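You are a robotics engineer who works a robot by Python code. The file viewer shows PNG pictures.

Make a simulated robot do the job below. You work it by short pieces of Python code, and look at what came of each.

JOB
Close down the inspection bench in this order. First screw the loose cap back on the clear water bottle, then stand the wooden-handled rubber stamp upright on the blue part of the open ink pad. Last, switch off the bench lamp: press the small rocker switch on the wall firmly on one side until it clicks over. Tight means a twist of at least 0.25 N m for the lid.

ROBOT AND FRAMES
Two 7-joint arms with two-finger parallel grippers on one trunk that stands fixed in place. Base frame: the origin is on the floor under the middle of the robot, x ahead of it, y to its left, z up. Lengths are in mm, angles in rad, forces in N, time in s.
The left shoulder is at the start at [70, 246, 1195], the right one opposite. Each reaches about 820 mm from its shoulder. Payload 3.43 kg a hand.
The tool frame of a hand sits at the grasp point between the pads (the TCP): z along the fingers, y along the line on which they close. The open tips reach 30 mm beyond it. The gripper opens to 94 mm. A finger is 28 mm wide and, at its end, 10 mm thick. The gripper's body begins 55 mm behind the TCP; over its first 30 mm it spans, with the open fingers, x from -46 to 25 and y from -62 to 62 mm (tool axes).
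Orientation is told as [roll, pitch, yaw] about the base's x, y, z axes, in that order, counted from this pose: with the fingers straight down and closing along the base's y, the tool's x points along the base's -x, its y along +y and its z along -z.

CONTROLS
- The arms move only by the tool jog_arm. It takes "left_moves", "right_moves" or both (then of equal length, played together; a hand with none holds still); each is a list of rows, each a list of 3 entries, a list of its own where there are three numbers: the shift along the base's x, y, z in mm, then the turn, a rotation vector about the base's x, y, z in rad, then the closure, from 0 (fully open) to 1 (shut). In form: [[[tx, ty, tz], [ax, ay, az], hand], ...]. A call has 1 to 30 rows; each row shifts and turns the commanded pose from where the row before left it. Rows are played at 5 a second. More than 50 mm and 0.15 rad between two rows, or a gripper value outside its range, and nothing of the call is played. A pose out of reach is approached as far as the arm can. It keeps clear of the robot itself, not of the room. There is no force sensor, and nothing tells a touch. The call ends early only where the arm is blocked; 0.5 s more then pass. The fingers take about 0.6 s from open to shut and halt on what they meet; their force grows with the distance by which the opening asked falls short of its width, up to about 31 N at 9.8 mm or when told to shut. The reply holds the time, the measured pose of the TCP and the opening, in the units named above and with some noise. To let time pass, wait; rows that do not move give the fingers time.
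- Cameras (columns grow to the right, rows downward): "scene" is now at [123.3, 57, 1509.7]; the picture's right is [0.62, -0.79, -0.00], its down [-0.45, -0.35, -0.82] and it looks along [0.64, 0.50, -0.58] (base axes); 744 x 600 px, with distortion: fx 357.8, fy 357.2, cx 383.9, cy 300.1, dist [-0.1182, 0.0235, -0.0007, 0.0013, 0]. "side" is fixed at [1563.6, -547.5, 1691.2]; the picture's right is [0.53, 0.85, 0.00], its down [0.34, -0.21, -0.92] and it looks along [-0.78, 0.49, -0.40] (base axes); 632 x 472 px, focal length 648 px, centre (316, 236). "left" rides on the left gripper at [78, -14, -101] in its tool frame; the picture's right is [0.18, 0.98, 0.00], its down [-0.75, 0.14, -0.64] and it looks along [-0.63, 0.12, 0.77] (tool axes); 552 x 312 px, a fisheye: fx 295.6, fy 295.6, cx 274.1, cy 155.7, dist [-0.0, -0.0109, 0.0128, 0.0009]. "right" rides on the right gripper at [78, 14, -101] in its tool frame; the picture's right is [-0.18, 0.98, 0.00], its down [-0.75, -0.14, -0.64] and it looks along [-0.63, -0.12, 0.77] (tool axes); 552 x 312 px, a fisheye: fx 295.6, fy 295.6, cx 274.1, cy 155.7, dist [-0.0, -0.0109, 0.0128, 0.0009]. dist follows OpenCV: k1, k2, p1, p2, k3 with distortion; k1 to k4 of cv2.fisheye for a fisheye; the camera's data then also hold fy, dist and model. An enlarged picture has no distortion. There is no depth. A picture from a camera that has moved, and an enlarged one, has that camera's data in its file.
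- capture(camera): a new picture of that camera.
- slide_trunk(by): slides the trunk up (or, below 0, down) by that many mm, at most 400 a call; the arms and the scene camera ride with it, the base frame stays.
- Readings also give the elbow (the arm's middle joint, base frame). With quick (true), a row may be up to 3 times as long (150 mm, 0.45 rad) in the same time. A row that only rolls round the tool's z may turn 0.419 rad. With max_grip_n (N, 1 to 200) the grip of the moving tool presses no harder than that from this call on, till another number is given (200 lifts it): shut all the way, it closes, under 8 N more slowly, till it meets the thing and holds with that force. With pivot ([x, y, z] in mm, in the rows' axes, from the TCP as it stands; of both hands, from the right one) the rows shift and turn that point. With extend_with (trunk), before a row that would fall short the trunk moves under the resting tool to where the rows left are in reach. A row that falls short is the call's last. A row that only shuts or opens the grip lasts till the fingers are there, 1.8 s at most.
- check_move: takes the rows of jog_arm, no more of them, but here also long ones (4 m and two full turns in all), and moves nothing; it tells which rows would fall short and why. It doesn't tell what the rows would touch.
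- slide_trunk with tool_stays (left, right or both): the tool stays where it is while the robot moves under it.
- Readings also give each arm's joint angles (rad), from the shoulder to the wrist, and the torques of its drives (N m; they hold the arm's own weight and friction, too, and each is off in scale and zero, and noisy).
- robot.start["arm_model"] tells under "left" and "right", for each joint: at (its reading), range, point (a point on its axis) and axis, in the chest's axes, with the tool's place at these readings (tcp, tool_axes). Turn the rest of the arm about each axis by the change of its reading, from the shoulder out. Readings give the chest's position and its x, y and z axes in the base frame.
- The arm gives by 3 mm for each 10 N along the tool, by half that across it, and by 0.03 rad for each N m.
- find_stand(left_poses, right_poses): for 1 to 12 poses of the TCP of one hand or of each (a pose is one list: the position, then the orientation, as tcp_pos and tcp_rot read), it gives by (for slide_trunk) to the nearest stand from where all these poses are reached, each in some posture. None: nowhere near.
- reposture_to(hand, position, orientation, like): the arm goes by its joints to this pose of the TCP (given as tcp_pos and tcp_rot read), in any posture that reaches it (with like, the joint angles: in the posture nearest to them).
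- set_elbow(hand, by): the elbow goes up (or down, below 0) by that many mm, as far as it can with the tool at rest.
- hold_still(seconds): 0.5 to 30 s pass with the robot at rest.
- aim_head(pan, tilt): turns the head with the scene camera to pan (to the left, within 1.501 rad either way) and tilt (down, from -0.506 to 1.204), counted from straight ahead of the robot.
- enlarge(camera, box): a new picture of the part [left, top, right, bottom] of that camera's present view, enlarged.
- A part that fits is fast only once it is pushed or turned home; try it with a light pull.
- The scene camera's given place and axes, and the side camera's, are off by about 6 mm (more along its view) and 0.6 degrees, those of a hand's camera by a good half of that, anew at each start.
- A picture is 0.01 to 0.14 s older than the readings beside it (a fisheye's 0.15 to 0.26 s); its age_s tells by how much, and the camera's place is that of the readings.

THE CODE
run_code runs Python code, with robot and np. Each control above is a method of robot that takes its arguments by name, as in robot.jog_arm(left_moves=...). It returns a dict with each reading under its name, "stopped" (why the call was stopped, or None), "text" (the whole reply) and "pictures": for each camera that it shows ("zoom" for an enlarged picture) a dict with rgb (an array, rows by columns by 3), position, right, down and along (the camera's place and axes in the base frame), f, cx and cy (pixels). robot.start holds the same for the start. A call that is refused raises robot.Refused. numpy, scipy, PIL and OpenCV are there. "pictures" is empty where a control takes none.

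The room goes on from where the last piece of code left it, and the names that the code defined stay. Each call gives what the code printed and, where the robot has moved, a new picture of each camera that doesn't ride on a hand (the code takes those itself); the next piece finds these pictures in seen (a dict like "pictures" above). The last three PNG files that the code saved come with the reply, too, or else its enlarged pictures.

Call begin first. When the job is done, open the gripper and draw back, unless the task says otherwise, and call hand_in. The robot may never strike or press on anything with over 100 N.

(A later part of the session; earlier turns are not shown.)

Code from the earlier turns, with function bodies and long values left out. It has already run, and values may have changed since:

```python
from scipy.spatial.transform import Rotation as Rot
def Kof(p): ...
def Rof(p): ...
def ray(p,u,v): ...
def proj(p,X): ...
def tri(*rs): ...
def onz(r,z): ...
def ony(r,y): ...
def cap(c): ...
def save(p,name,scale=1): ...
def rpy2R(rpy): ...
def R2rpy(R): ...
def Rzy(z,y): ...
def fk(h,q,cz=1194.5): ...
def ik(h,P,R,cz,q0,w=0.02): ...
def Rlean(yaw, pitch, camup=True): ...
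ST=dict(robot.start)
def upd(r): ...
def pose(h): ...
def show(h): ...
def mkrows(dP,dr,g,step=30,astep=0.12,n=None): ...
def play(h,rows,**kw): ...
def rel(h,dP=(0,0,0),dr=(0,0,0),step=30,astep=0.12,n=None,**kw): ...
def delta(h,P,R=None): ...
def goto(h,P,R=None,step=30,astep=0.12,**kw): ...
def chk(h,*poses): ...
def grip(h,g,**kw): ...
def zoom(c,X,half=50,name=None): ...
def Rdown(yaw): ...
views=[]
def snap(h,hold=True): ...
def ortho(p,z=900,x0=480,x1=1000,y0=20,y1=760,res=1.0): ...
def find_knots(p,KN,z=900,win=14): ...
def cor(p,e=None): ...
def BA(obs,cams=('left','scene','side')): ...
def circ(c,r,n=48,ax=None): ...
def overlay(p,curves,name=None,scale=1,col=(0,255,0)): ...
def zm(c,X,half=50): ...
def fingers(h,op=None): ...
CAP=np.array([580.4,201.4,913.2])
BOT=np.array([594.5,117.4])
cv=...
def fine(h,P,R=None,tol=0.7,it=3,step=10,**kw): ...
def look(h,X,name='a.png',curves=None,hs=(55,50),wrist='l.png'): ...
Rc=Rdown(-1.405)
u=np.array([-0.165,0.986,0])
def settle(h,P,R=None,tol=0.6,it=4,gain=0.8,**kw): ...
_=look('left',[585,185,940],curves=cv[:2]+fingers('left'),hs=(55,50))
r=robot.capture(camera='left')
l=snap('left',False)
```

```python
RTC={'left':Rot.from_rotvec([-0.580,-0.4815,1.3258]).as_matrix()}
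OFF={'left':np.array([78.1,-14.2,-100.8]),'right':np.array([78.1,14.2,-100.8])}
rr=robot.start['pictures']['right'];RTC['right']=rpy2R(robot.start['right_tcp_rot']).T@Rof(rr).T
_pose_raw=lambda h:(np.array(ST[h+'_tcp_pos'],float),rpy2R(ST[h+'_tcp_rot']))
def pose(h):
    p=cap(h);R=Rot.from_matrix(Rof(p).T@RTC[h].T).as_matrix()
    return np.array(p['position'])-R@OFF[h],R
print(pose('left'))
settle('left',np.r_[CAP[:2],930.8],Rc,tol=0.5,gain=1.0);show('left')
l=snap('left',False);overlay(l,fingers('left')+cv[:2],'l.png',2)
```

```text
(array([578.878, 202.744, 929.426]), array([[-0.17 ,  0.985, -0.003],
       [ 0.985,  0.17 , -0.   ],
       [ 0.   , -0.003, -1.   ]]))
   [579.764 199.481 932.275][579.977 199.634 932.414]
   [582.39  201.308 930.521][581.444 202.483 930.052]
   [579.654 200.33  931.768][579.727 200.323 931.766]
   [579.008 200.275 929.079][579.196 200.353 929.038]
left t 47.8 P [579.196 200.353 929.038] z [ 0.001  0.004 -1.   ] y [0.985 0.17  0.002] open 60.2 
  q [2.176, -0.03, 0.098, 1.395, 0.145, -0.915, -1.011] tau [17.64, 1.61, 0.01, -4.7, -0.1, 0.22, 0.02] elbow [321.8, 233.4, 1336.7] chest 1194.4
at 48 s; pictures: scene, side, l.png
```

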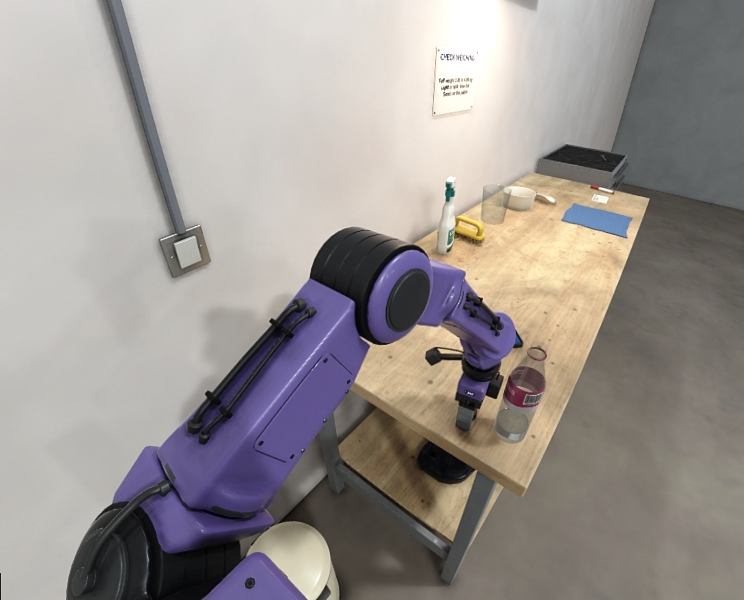

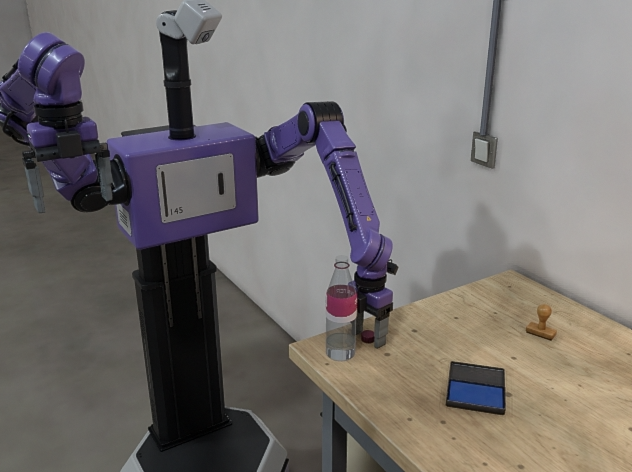

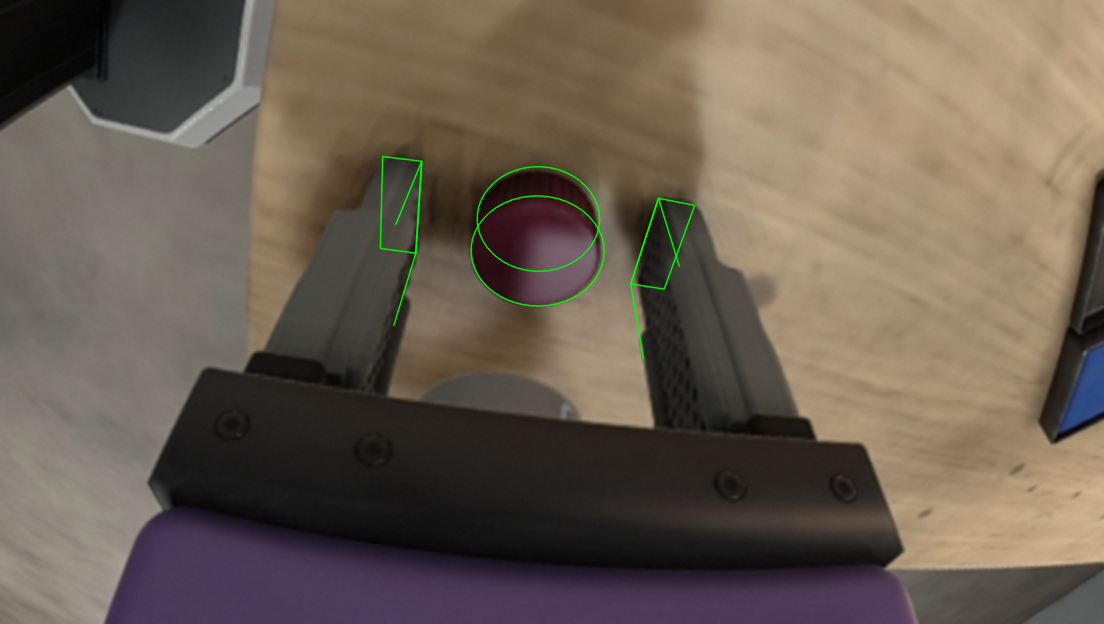

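```python
rel('left',[0.3,0.3,1.0])
grip('left',0.58);grip('left',1.0,max_grip_n=20);upd(robot.hold_still(seconds=0.5));show('left')
Pg=pose('left');lg=snap('left',False)
rel('left',u*4+[0,0,10],step=6)
rel('left',u*45+[0,0,20],step=15)
rel('left',[0,0,60],step=20);upd(robot.hold_still(seconds=0.5));show('left')
P,R=pose('left')
capT=np.array([0,0,17.5])
def capcv(h='left'):
    P,R=pose(h);return [circ(capT,16)@R.T+P,circ(capT+[0,0,15.3],16)@R.T+P]
_=look('left',P+[0,0,-20],curves=capcv(),hs=(50,45))
```

```text
left t 50.2 P [580.992 200.923 930.367] z [ 0.004  0.005 -1.   ] y [0.985 0.17  0.005] open 30.6 
  q [2.176, -0.031, 0.098, 1.391, 0.145, -0.915, -1.009] tau [18.46, 0.89, 0.4, -4.41, 0.12, 0.01, -0.03] elbow [323.5, 235.8, 1337.3] chest 1193.2
left t 53.9 P [ 573.439  250.306 1023.019] z [ 0.004  0.005 -1.   ] y [0.985 0.171 0.005] open 30.6 
  q [2.403, 0.065, 0.058, 1.478, 0.178, -1.084, -1.04] tau [16.84, -0.47, 0.68, -4.78, 0.1, 0.08, -0.04] elbow [286.4, 262.0, 1388.0] chest 1192.6
at 54 s; pictures: scene, side, a.png, l.png
```

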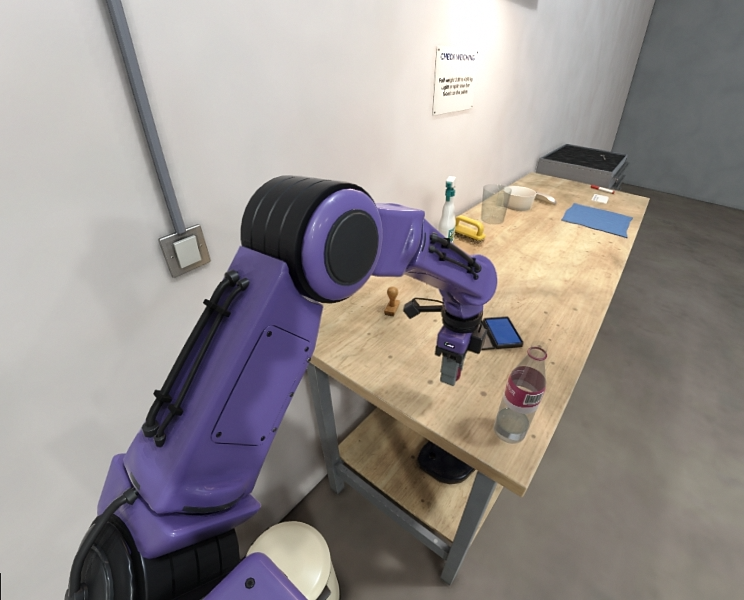

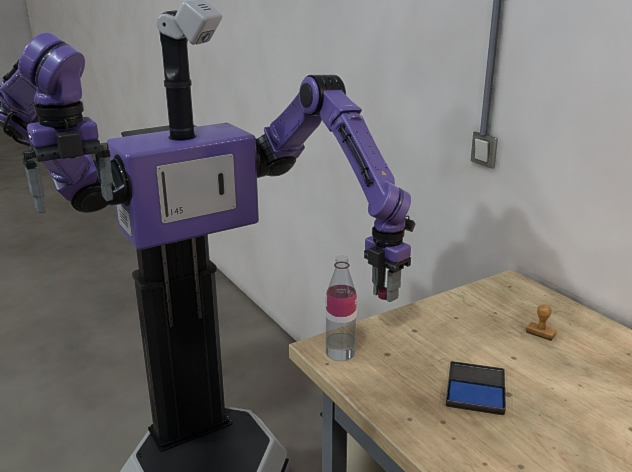

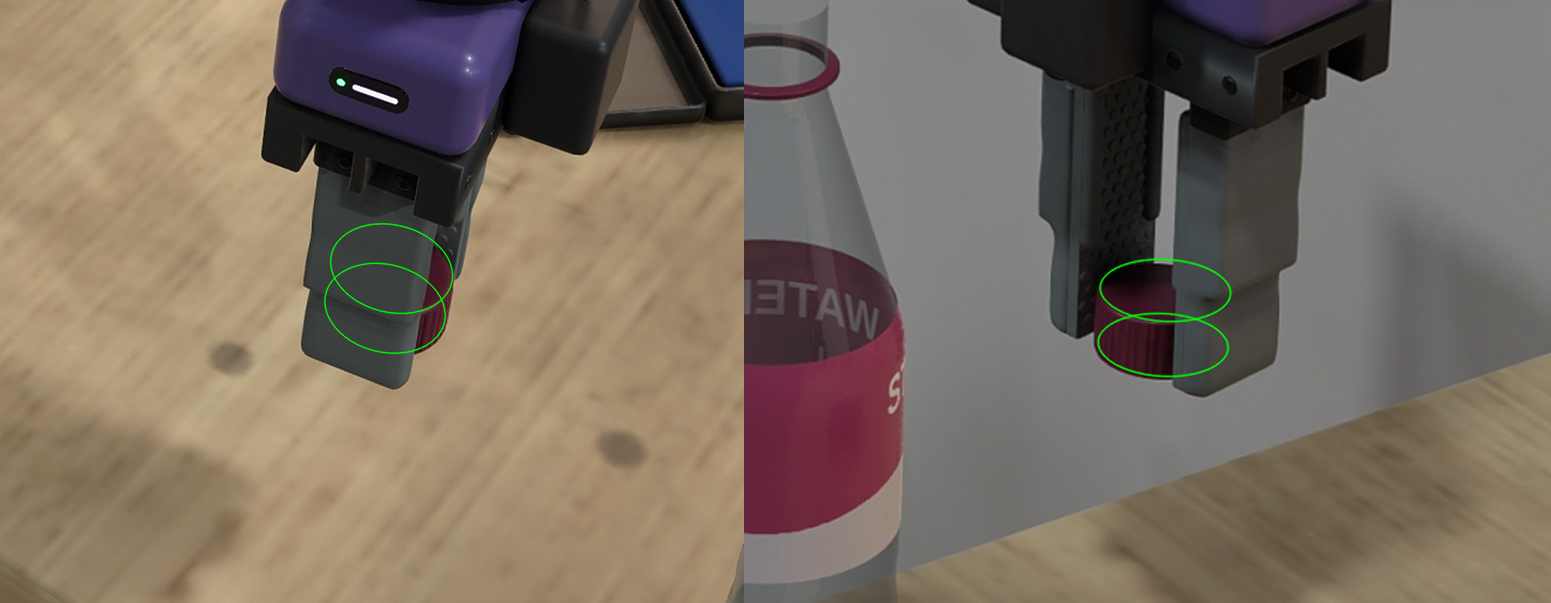

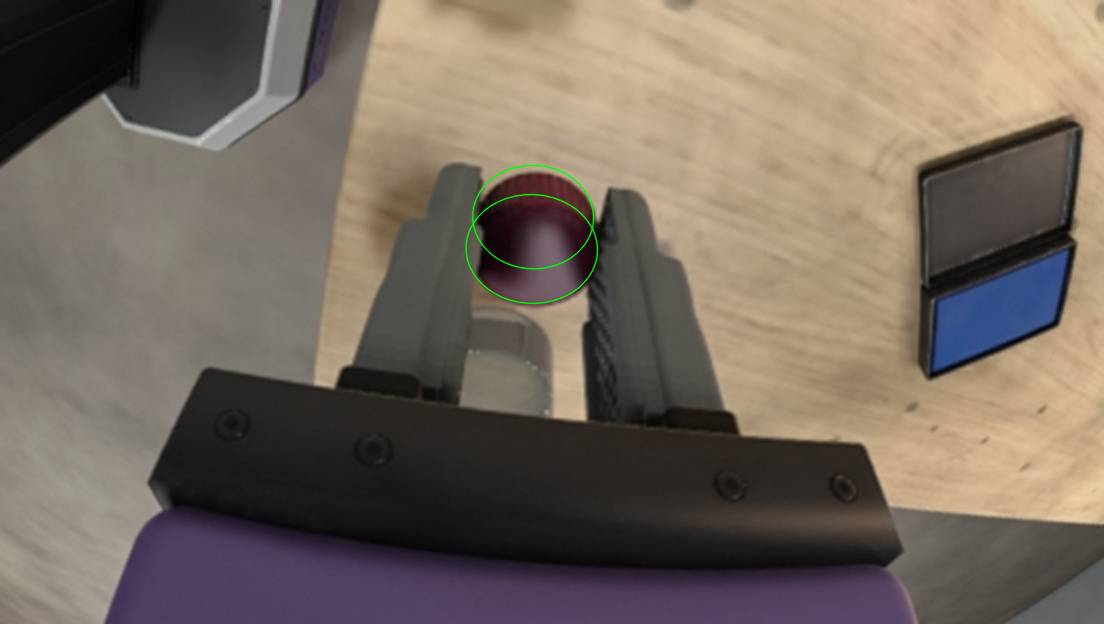

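```python
capT=np.array([-1.3,0.3,17.3])
goto('left',[560,270,1200],Rdown(-0.5));show('left')
yawR=0.7;RB=Rlean(yawR,0.0);aR=RB[:,2]
PB=np.r_[BOT,1018]
cz=ST['chest position'][2]
for q0 in ([0.5,0.3,0,1.5,0,0,0],[0.8,0.8,0.5,1.5,0,0,2.],[0.8,0.8,-0.5,1.5,0,0,-2.],[1.2,1.0,0.5,1.5,1.5,1,0]):
    for P in (PB-aR*150,PB):
        q,e=ik('right',P,RB,cz,np.array(q0,float));print(q,round(e,2),fk('right',q,cz)[2][3])
chk('right',([480,-300,1200],Rdown(1.5)),([450,-200,1100],Rdown(3.0)),([450,-100,1040],Rlean(yawR,0.8)),(PB-aR*150,RB),(PB,RB))
chk('right',([480,-300,1200],Rdown(-1.5)),([450,-200,1100],Rdown(-2.5)),([450,-100,1040],Rlean(yawR,0.8)),(PB-aR*150,RB),(PB,RB))
```

```text
left t 56.2 P [ 558.689  270.352 1199.197] z [ 0.003  0.001 -1.   ] y [0.481 0.877 0.002] open 30.6 
  q [2.677, -0.042, -0.119, 1.353, 0.565, -1.585, -0.141] tau [14.92, 0.18, -0.4, -5.65, 0.12, 0.08, -0.06] elbow [226.5, 237.0, 1439.7] chest 1192.9
[ 1.37   0.712  1.196  2.16   2.723 -1.042 -0.874] 0.0 [ 300.207 -414.485 1135.157]
[ 1.429  0.285  1.236  1.58   2.767 -0.85  -0.775] 0.0 [ 351.339 -300.865 1143.121]
[ 1.199  0.75   1.363  2.16  -0.953  0.952  1.616] 0.0 [ 283.459 -422.391 1103.232]
[ 1.331  0.312  1.349  1.58  -0.818  0.793  1.829] 0.0 [ 344.636 -307.592 1119.262]
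[ 1.143  0.758  1.418  2.16   2.686 -0.923 -1.068] 0.0 [ 277.684 -423.94  1093.281]
[ 1.177  0.332  1.527  1.58   2.706 -0.705 -1.1  ] 0.0 [ 331.054 -312.531 1083.061]
[ 1.322  0.725  1.243  2.16   2.713 -1.016 -0.916] 0.0 [ 295.548 -417.294 1125.789]
[ 1.403  0.294  1.266  1.58   2.758 -0.835 -0.808] 0.0 [ 349.715 -302.953 1136.72 ]
every row is in reach
right hand would fall short: row 1, 2, 3, 4, 5 (row 1: joint 5, 7 at its end (1 is at the shoulder); short by 78.0 mm and 0.681 rad; another posture of the arm reaches the last pose; with extend_with the robot looks for a place from which the rows are in reach)
at 56 s; pictures: scene, side
```

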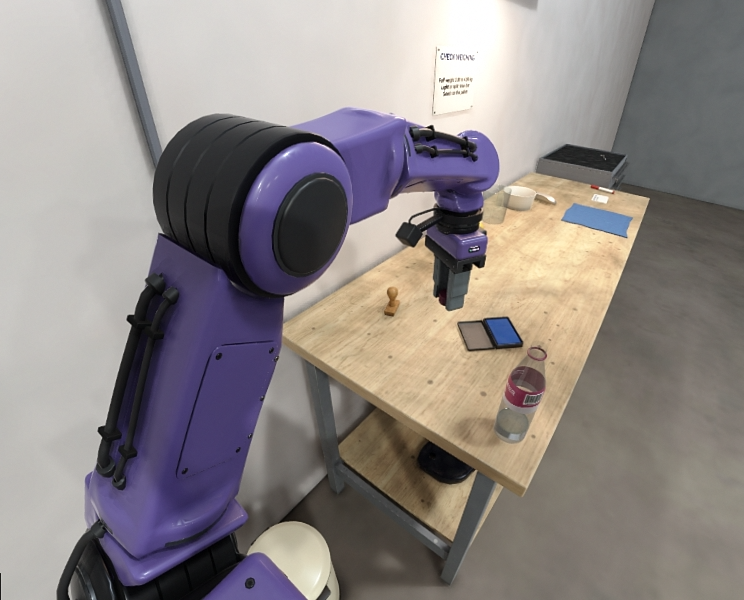

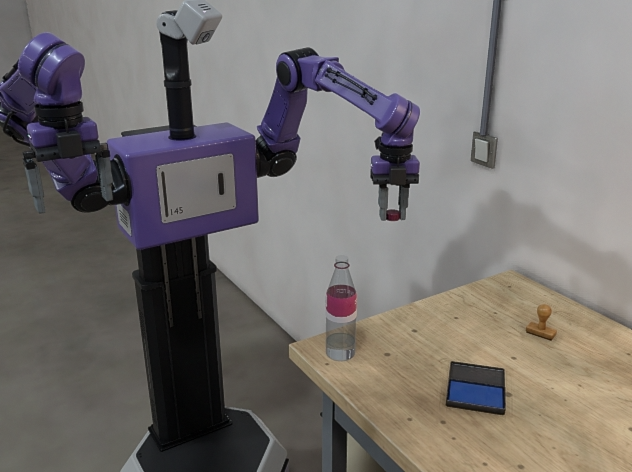

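```python
for P,R in [([480,-300,1200],Rdown(1.5)),([450,-200,1100],Rdown(3.0)),([450,-100,1040],Rlean(yawR,0.8)),(PB-aR*150,RB)]:
    r=goto('right',P,R,astep=0.14);show('right')
    if r.get('stopped'): break
rv=snap('right');overlay(rv,fingers('right')+cv[2:],'l.png',2)
```

```text
right t 58.8 P [ 478.023 -298.185 1200.762] z [ 0.005 -0.002 -1.   ] y [-0.998  0.066 -0.005] open 94.1 
  q [2.658, 0.878, 0.74, 1.71, 1.543, 1.957, 1.562] tau [11.72, -6.75, 8.15, -4.14, 0.0, -0.07, -0.05] elbow [181.7, -457.7, 1364.6] chest 1192.9
right t 61.5 P [ 450.527 -201.976 1097.857] z [-0.004 -0.006 -1.   ] y [-0.144 -0.99   0.007] open 94.1 
  q [2.431, 0.82, 0.862, 1.976, 1.585, 1.642, 0.548] tau [12.12, -3.87, 7.68, -3.65, -0.03, -0.12, 0.0] elbow [223.7, -443.6, 1341.5] chest 1192.9
right t 63.7 P [ 451.669  -99.166 1041.213] z [ 0.533  0.45  -0.717] y [ 0.643 -0.765 -0.002] open 94.1 
  q [2.215, 0.995, 0.873, 2.395, 0.86, 0.763, 0.766] tau [10.24, -2.94, 7.84, -1.13, -0.48, -0.49, -0.03] elbow [222.1, -476.0, 1287.3] chest 1192.9
right t 65.4 P [ 477.638   20.218 1017.898] z [0.765 0.644 0.001] y [ 0.644 -0.765 -0.001] open 94.1 
  q [1.321, 0.728, 1.237, 2.168, -0.974, 1.026, 1.677] tau [12.08, -0.79, 8.24, 2.8, -0.89, 0.08, -0.07] elbow [297.0, -418.8, 1127.4] chest 1192.9
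at 66 s; pictures: scene, side, l.png
```

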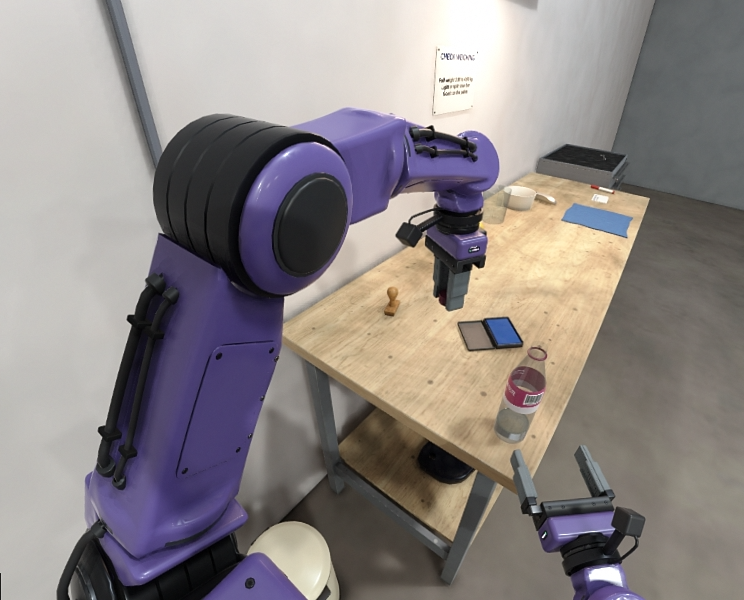

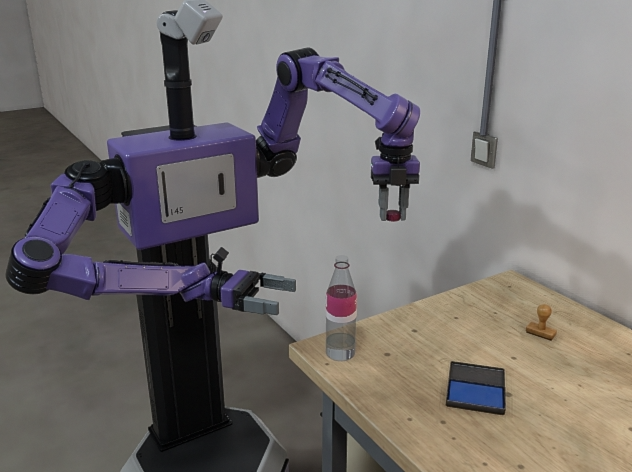

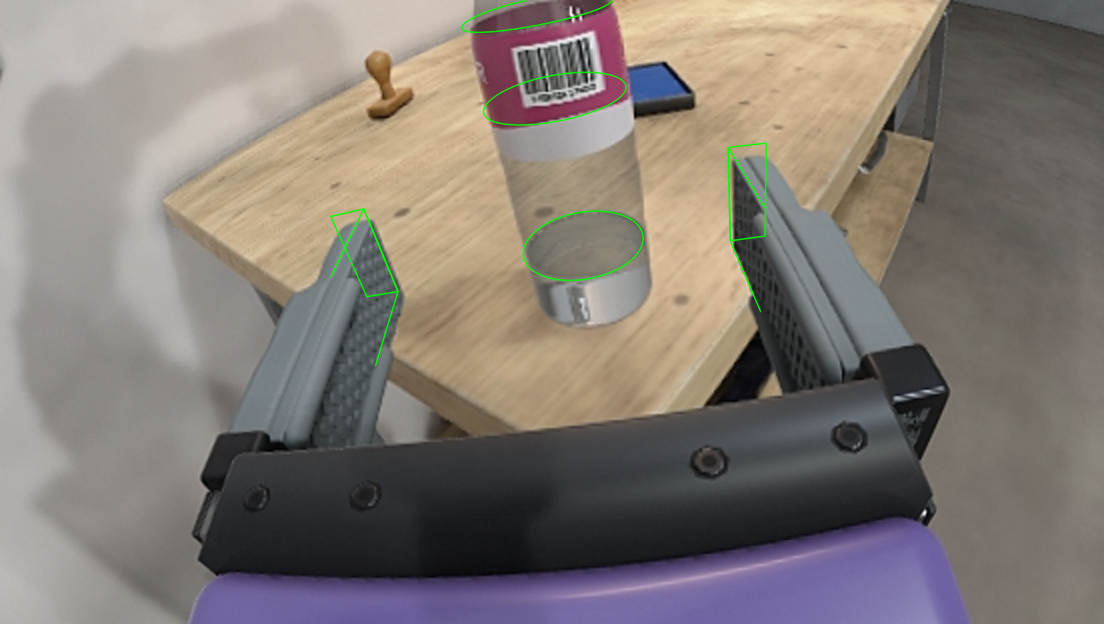

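```python
PB=np.r_[BOT,1015]-aR*3
goto('right',PB-aR*70,RB,step=20)
settle('right',PB-aR*70,RB,tol=1.2,it=2,gain=0.6)
goto('right',PB,RB,step=12)
settle('right',PB,RB,tol=1.0,it=2,gain=0.6);show('right')
_=look('right',np.r_[BOT,1030],curves=fingers('right')+cv[2:],hs=(70,65))
```

```text
[ 538.432   70.796 1015.071][ 538.417   70.885 1014.848]
   [ 593.13   115.686 1015.426][ 593.206  115.59  1015.208]
   [ 593.482  113.047 1014.39 ][ 593.497  112.951 1014.507]
right t 72.4 P [ 593.497  112.951 1014.507] z [0.764 0.645 0.   ] y [ 0.645 -0.764 -0.   ] open 94.1 
  q [1.344, 0.323, 1.325, 1.595, -0.831, 0.81, 1.848] tau [15.97, -2.12, 9.39, 1.34, -0.68, 0.13, 0.0] elbow [343.9, -310.2, 1124.1] chest 1192.9
at 72 s; pictures: scene, side, a.png, l.png
```

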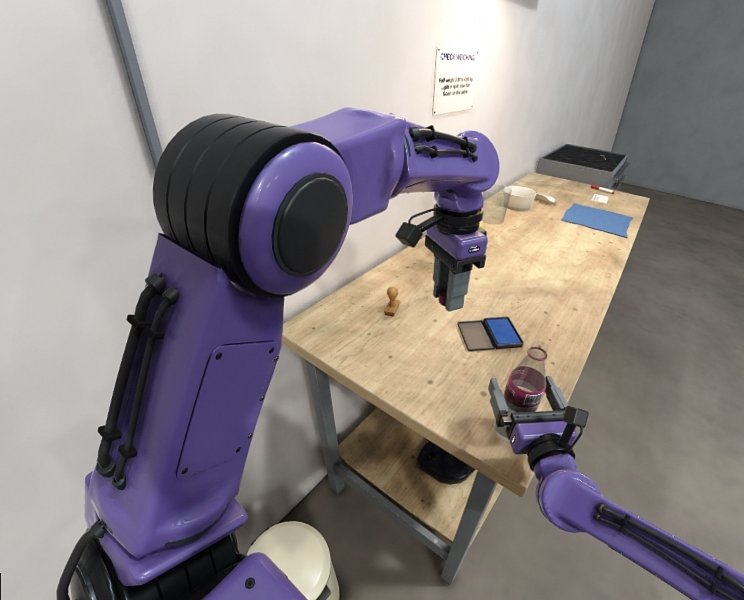

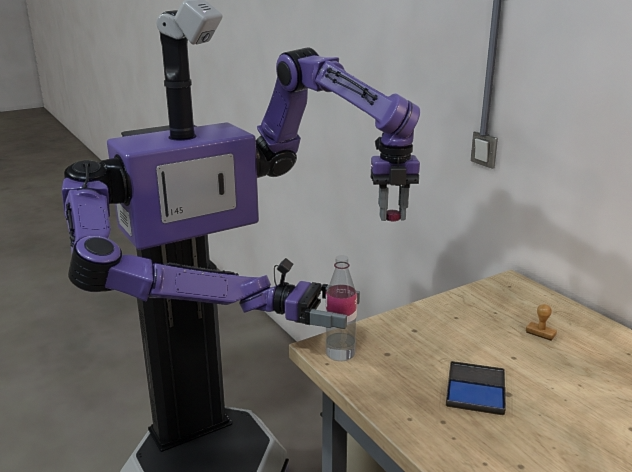

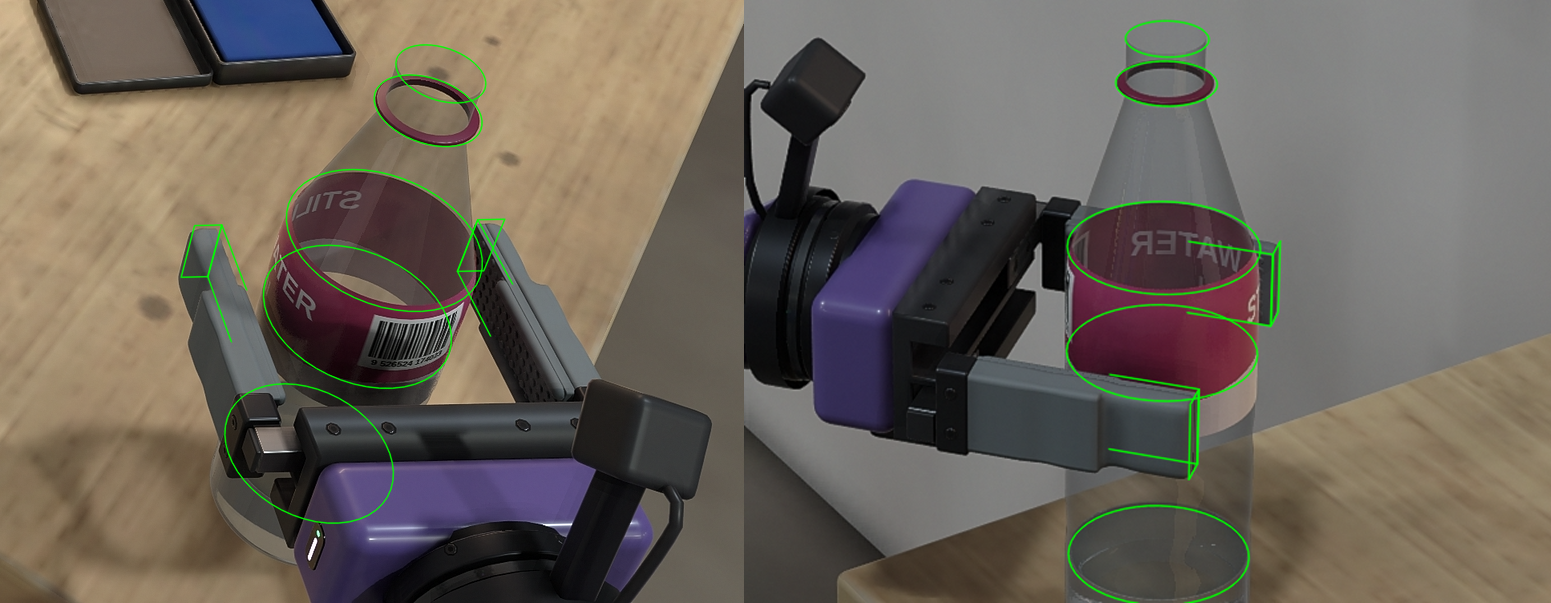

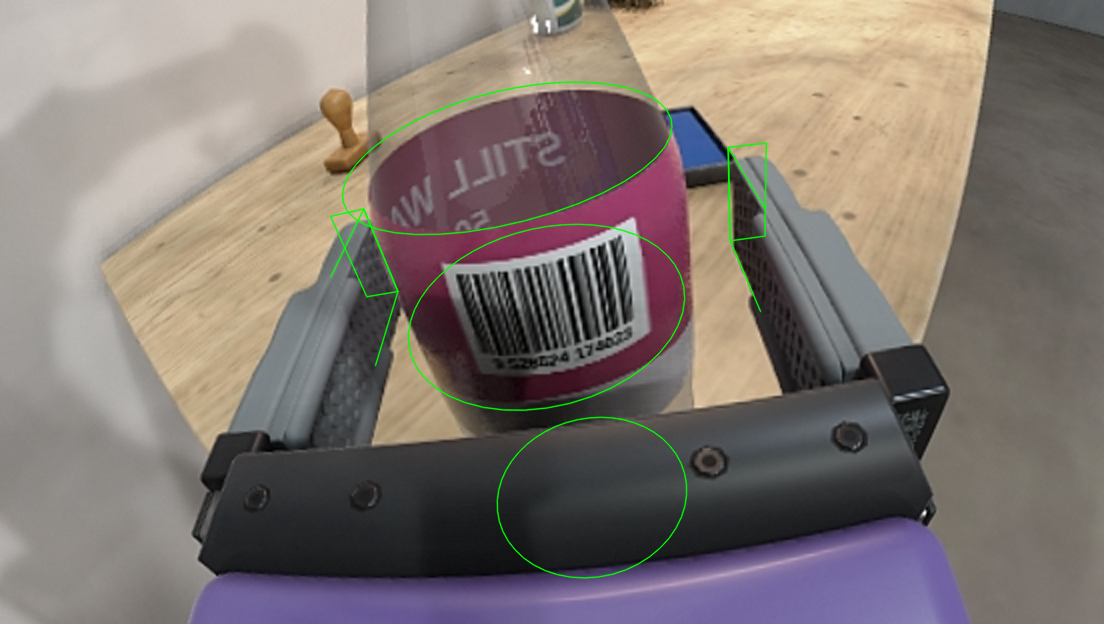

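```python
rel('right',np.array([-0.645,0.764,0])*1.8)
grip('right',0.24);upd(robot.hold_still(seconds=0.5));show('right')
grip('right',1.0,max_grip_n=5);upd(robot.hold_still(seconds=1));show('right')
grip('right',1.0,max_grip_n=24);upd(robot.hold_still(seconds=0.7));show('right')
a,b,l=look('right',np.r_[BOT,1070],curves=cv[2:4],hs=(62,55))
```

```text
right t 73.9 P [ 591.208  115.539 1014.605] z [ 0.765  0.644 -0.   ] y [ 0.644 -0.765 -0.002] open 71.1 
  q [1.342, 0.318, 1.323, 1.595, -0.827, 0.817, 1.843] tau [15.99, -2.27, 9.38, 1.01, -0.66, 0.17, -0.02] elbow [348.1, -311.3, 1122.4] chest 1192.9
right t 75.7 P [ 591.25   115.164 1014.568] z [ 0.766  0.643 -0.   ] y [ 0.643 -0.766 -0.001] open 66.8 
  q [1.344, 0.318, 1.323, 1.595, -0.827, 0.817, 1.843] tau [15.91, -2.92, 9.49, 1.16, -0.65, 0.11, -0.08] elbow [345.1, -309.6, 1124.1] chest 1192.9
right t 77.3 P [ 591.82   114.425 1014.198] z [ 0.766  0.643 -0.002] y [ 0.643 -0.766  0.001] open 65.4 
  q [1.342, 0.319, 1.323, 1.597, -0.829, 0.817, 1.843] tau [15.92, -1.62, 8.77, 1.39, -0.48, 0.18, -0.03] elbow [342.3, -311.0, 1123.4] chest 1192.9
at 77 s; pictures: scene, side, a.png, l.png
```

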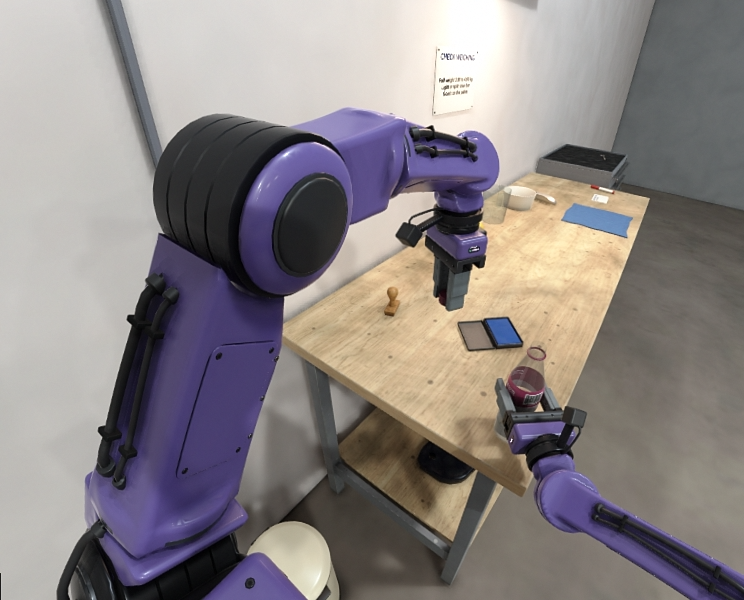

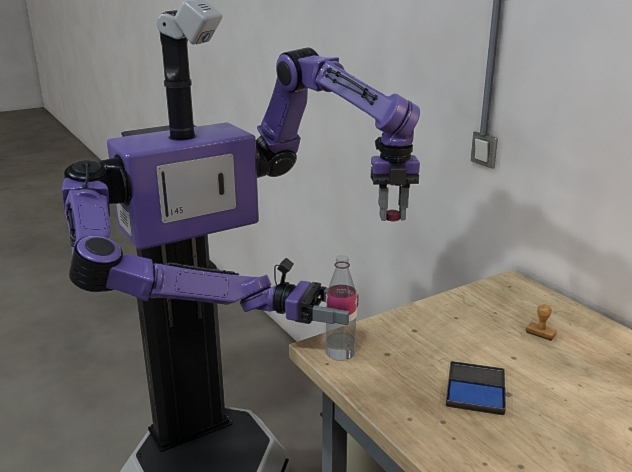

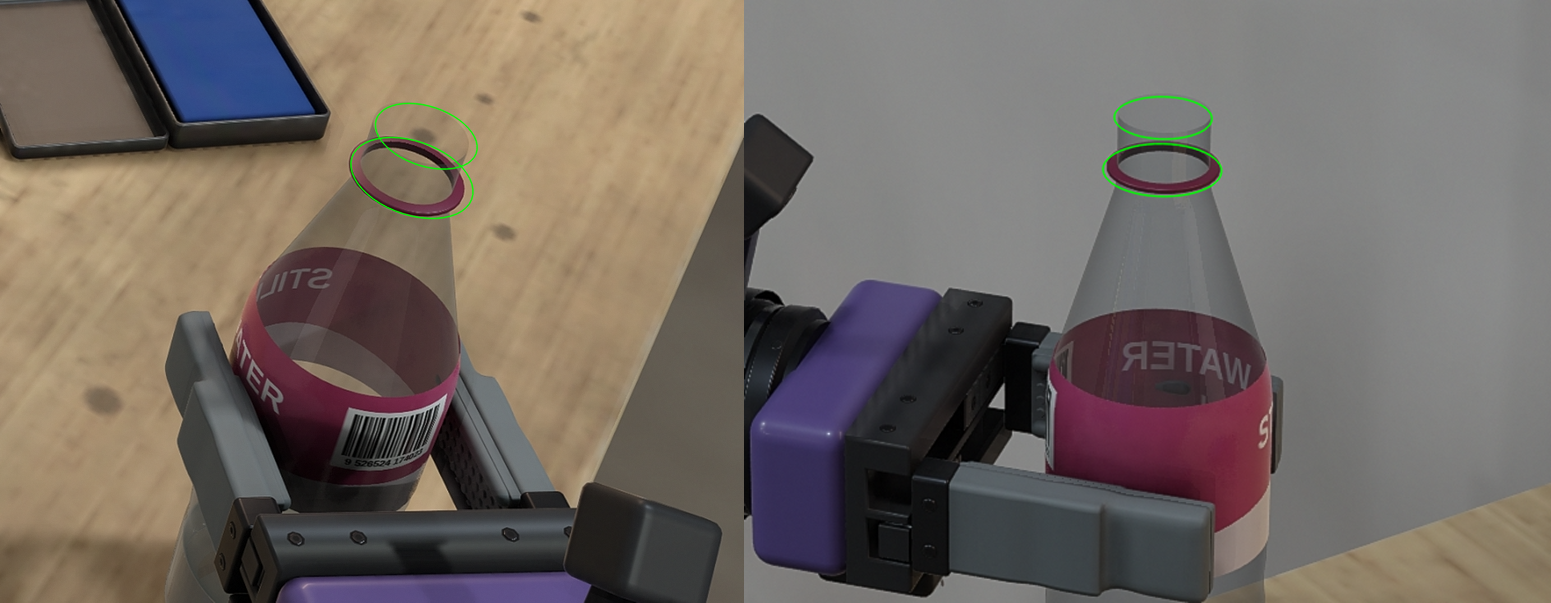

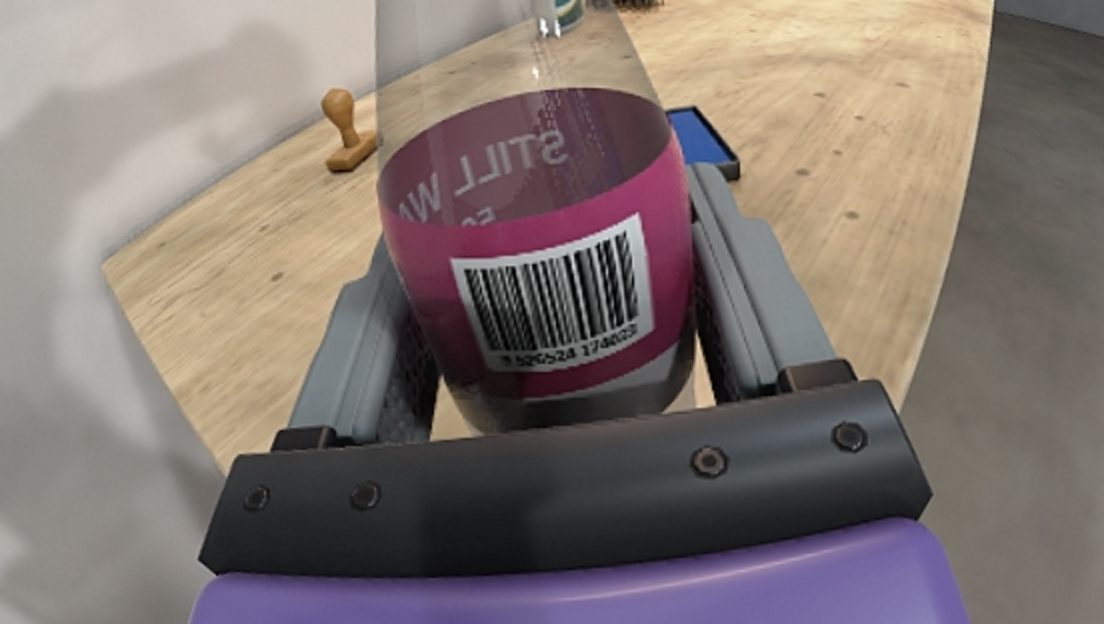

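```python
def yawof(h):
    R=pose(h)[1];return np.arctan2(-R[0,1],R[1,1])
rel('left',dr=[0,0,2.0-yawof('left')],astep=0.14);show('left')
Rs=Rdown(2.0)
M=np.array([594.0,118.2,1126.6])
def tcp_for(capbottom,R): return np.array(capbottom,float)-R@(capT+[0,0,15.3])
goto('left',tcp_for(M+[0,0,40],Rs),Rs,step=20);show('left')
goto('left',tcp_for(M+[0,0,10],Rs),Rs,step=10)
settle('left',tcp_for(M+[0,0,8],Rs),Rs,tol=1.0,it=2,gain=0.6);show('left');show('right')
mv=[circ(M,13.3),circ(M-[0,0,16.1],16)]
a,b,l=look('left',M+[0,0,10],curves=mv+capcv(),hs=(40,35))
```

```text
left t 81.3 P [ 560.826  272.413 1196.894] z [-0.003  0.001 -1.   ] y [-0.908 -0.42   0.002] open 30.6 
  q [2.621, -0.213, -0.321, 1.337, 0.833, -1.634, 2.236] tau [16.33, 0.5, -1.79, -5.28, 0.19, 0.14, -0.02] elbow [235.5, 193.3, 1427.2] chest 1195.9
left t 83.5 P [ 593.488  116.072 1201.02 ] z [ 0.002 -0.003 -1.   ] y [-0.908 -0.419 -0.001] open 30.6 
  q [2.503, -0.272, 0.0, 1.035, 0.759, -1.745, 2.677] tau [17.41, 3.49, -1.02, -5.26, 0.22, 0.12, -0.05] elbow [257.8, 168.4, 1402.4] chest 1195.5
   [ 594.272  117.796 1168.032][ 594.172  117.683 1168.278]
   [ 594.564  116.134 1167.95 ][ 594.5    116.171 1167.958]
left t 86.9 P [ 594.5    116.171 1167.958] z [-0.004  0.004 -1.   ] y [-0.909 -0.418  0.002] open 30.6 
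  q [2.475, -0.26, 0.037, 1.086, 0.672, -1.642, 2.649] tau [17.91, 3.24, -0.89, -5.56, 0.16, 0.07, -0.02] elbow [266.6, 173.0, 1398.7] chest 1194.6
right t 86.9 P [ 591.82   114.285 1014.156] z [ 0.766  0.643 -0.001] y [ 0.643 -0.766  0.   ] open 65.4 
  q [1.342, 0.319, 1.323, 1.595, -0.831, 0.817, 1.845] tau [16.12, -1.57, 9.47, 1.41, -0.47, 0.11, -0.09] elbow [345.6, -308.1, 1126.3] chest 1194.6
at 87 s; pictures: scene, side, a.png, l.png
```

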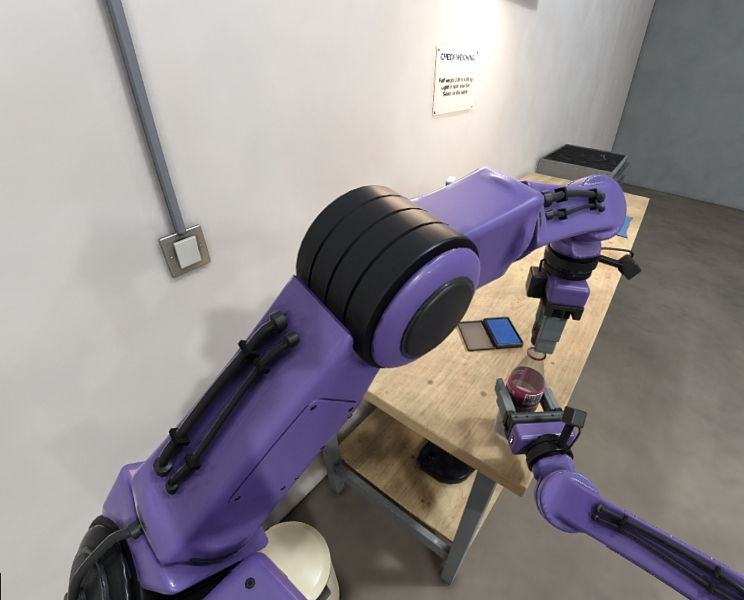

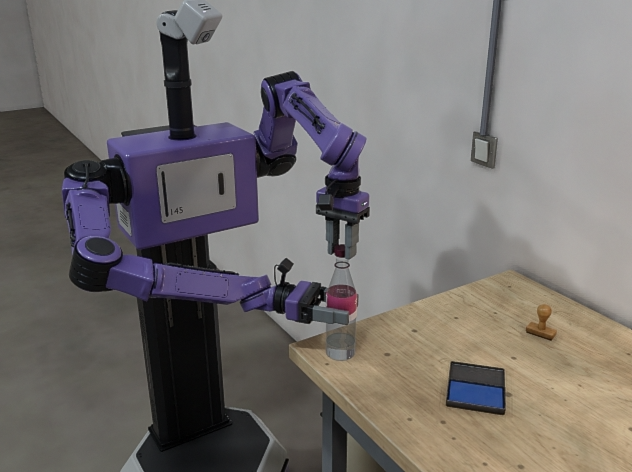

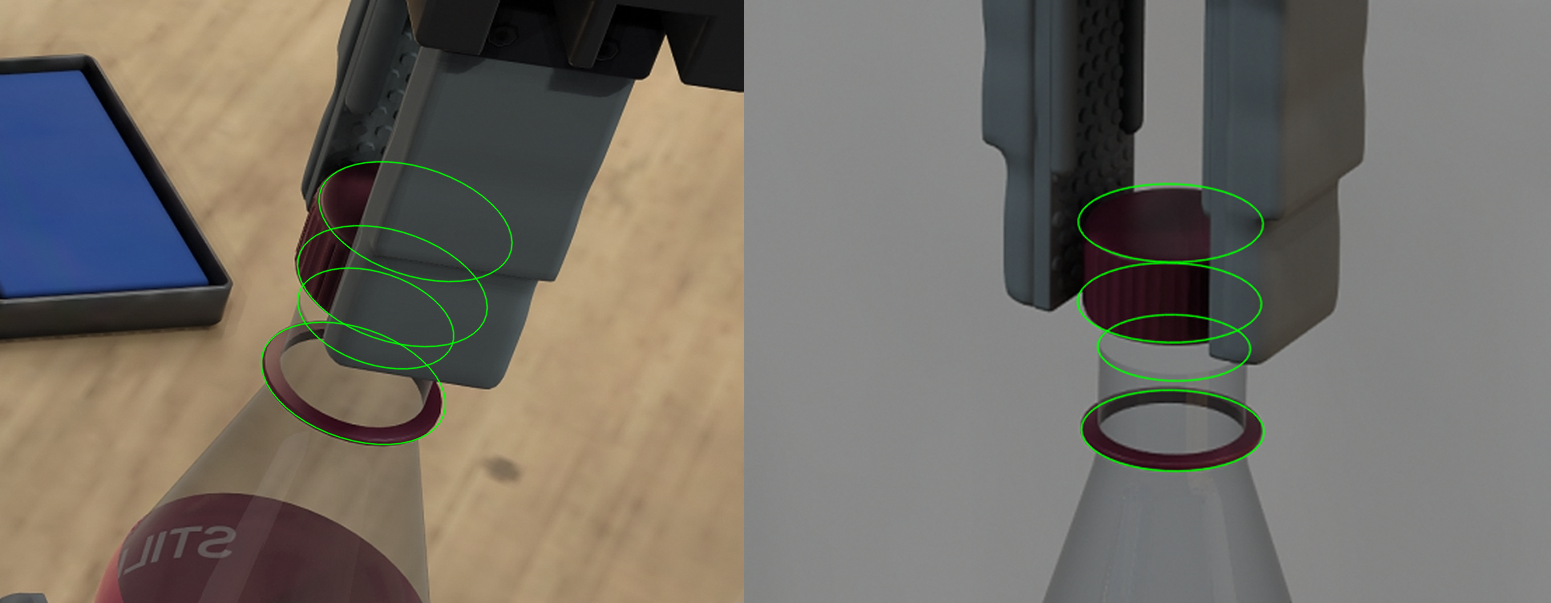

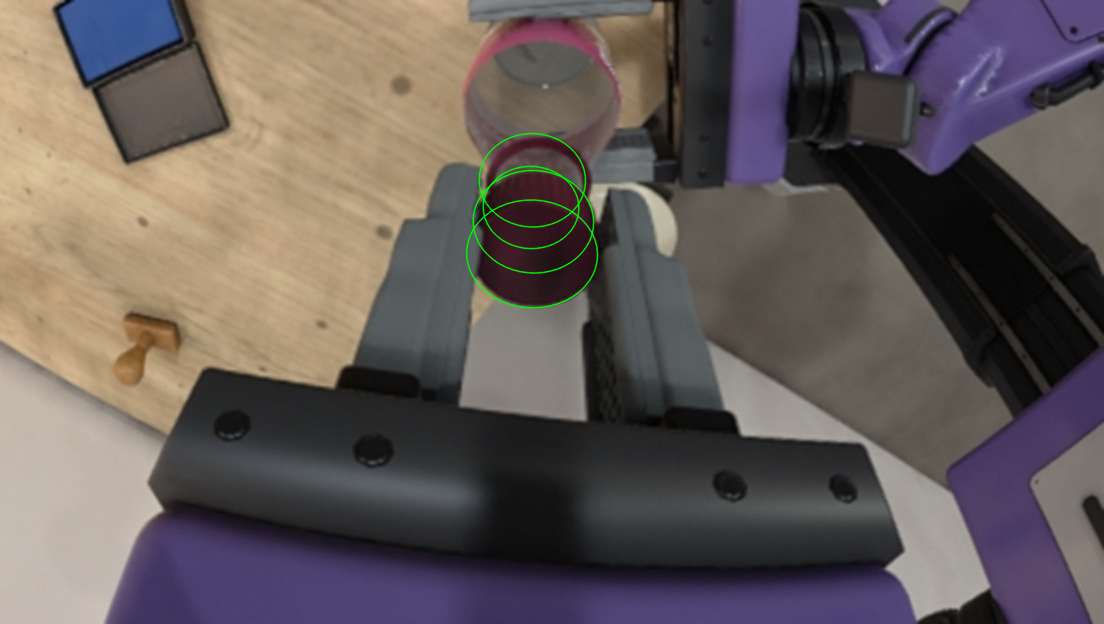

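```python
def line(h,tag=''):
    P,R=pose(h);print(tag,P.round(1),'raw',ST[h+'_tcp_pos'],'tau',ST[h+'_joint torques'],'op',ST[h+'_opening'])
    return P
line('left')
cum=0
for dz in [3,3,2,2,2,2]:
    rel('left',[0,0,-dz]);cum+=dz;upd(robot.hold_still(seconds=0.5));line('left',cum)
    if ST['left_joint torques'][0]<14.5: break
show('right')
a,b,l=look('left',M+[0,0,0],curves=mv[1:]+capcv(),hs=(40,35))
```

```text
[ 594.5  116.2 1168. ] raw [593.8, 115.9, 1167.7] tau [17.91, 3.24, -0.89, -5.56, 0.16, 0.07, -0.02] op 30.6
3 [ 597.2  118.  1164.2] raw [595.3, 116.2, 1165.5] tau [17.5, 3.21, -0.64, -5.66, 0.2, 0.03, 0.0] op 30.6
6 [ 597.5  115.1 1161.3] raw [596.2, 115.2, 1162.8] tau [17.3, 3.44, -0.98, -5.46, 0.16, 0.11, 0.0] op 30.6
8 [ 596.   115.9 1160.5] raw [595.9, 114.1, 1160.5] tau [16.34, 3.52, -0.96, -5.41, 0.12, 0.01, 0.04] op 30.6
10 [ 596.2  116.2 1160.4] raw [596.0, 114.3, 1160.4] tau [13.9, 3.17, -1.04, -4.18, -0.07, 0.14, -0.01] op 30.6
right t 91.1 P [ 591.728  114.341 1014.108] z [ 0.766  0.642 -0.001] y [ 0.642 -0.766  0.001] open 65.3 
  q [1.34, 0.318, 1.323, 1.593, -0.831, 0.817, 1.845] tau [16.6, -2.29, 9.77, 1.91, -0.9, 0.1, -0.09] elbow [345.8, -308.0, 1122.5] chest 1194.9
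at 91 s; pictures: scene, side, a.png, l.png
```

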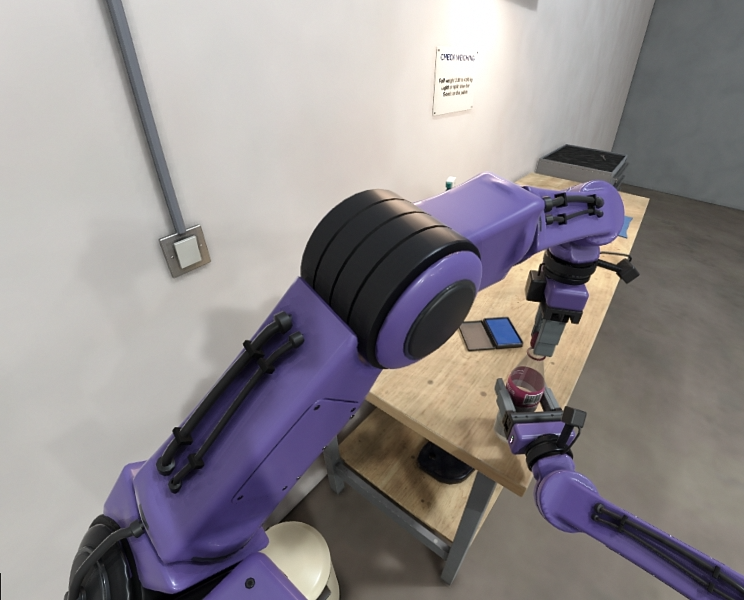

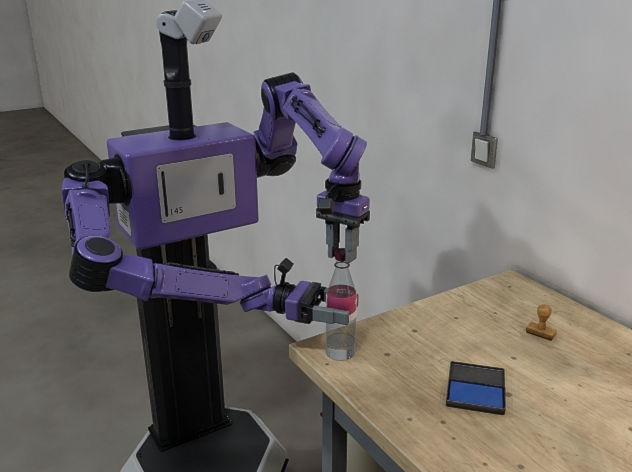

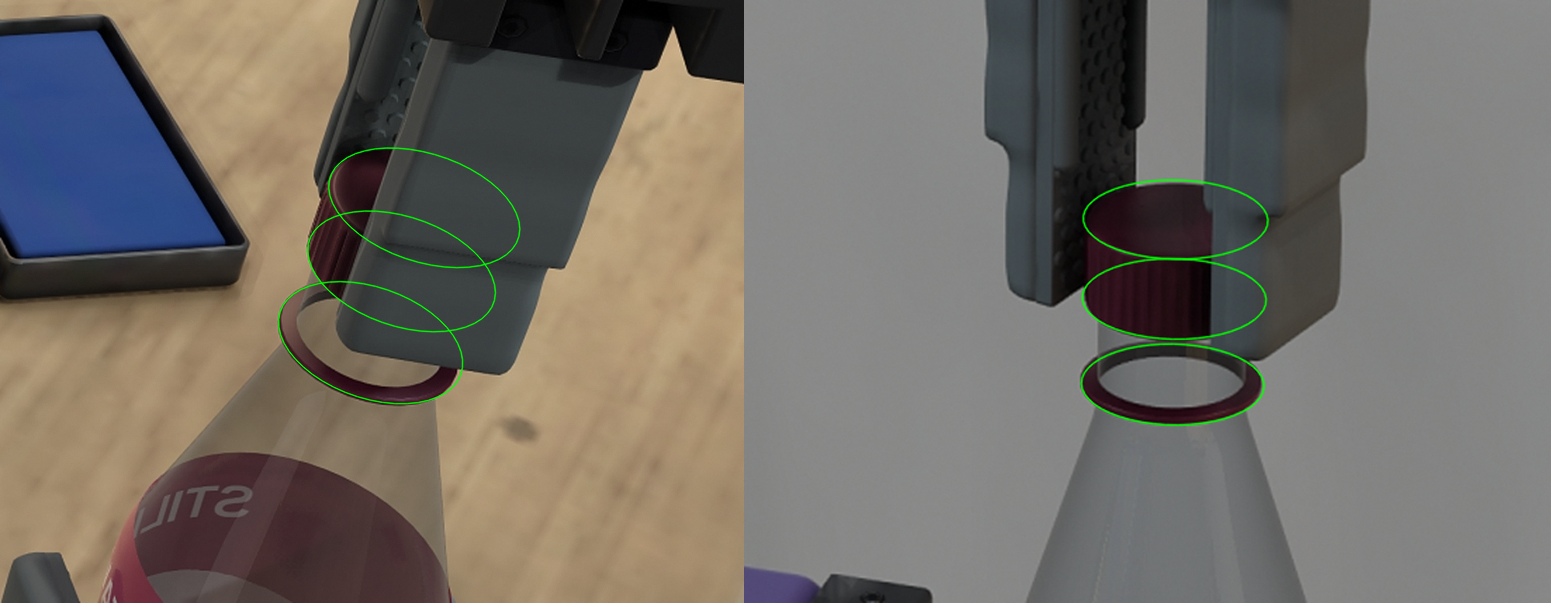

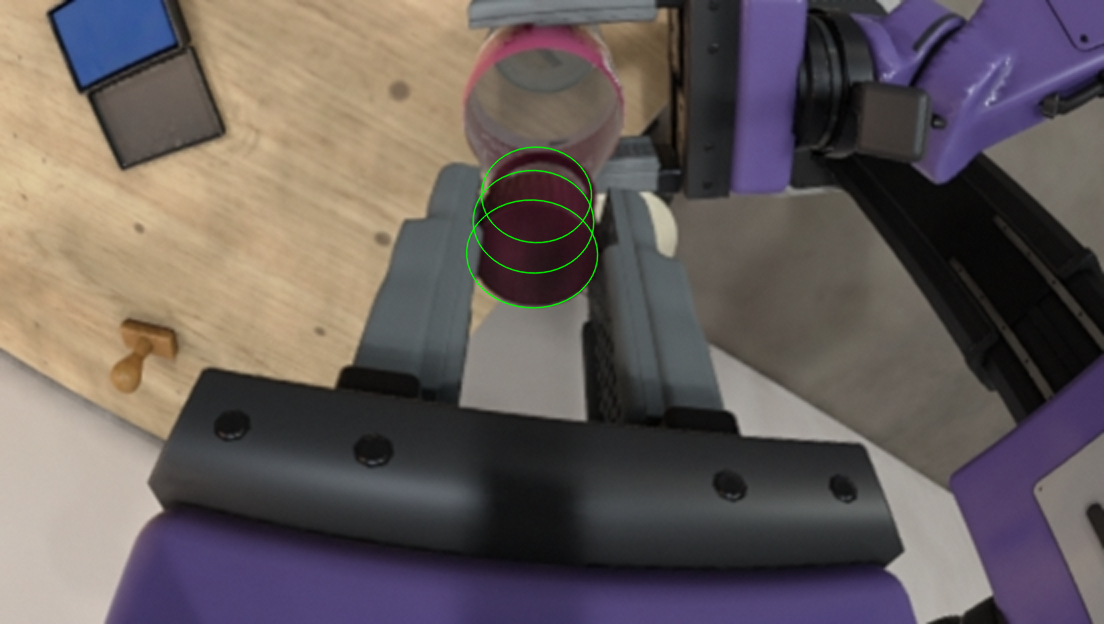

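```python
rel('left',[0,0,1.5]);line('left')
rel('left',[-1.5,1.0,0]);upd(robot.hold_still(seconds=0.5));line('left')
rel('left',[0,0,-1.5]);upd(robot.hold_still(seconds=0.5));line('left')
a,b,l=look('left',M+[0,0,0],curves=mv[1:]+capcv(),hs=(40,35))
```

```text
[ 597.5  116.1 1159.6] raw [597.1, 116.2, 1160.8] tau [15.7, 3.71, -1.2, -4.94, 0.01, 0.12, -0.04] op 30.6
 [ 594.8  118.2 1160.8] raw [595.5, 116.1, 1160.0] tau [15.38, 2.56, -0.67, -3.81, -0.11, -0.11, -0.03] op 30.6
 [ 595.2  117.5 1160. ] raw [595.5, 115.6, 1159.9] tau [13.54, 2.76, -0.78, -3.82, -0.01, -0.11, -0.04] op 30.6
at 94 s; pictures: scene, side, a.png, l.png
```

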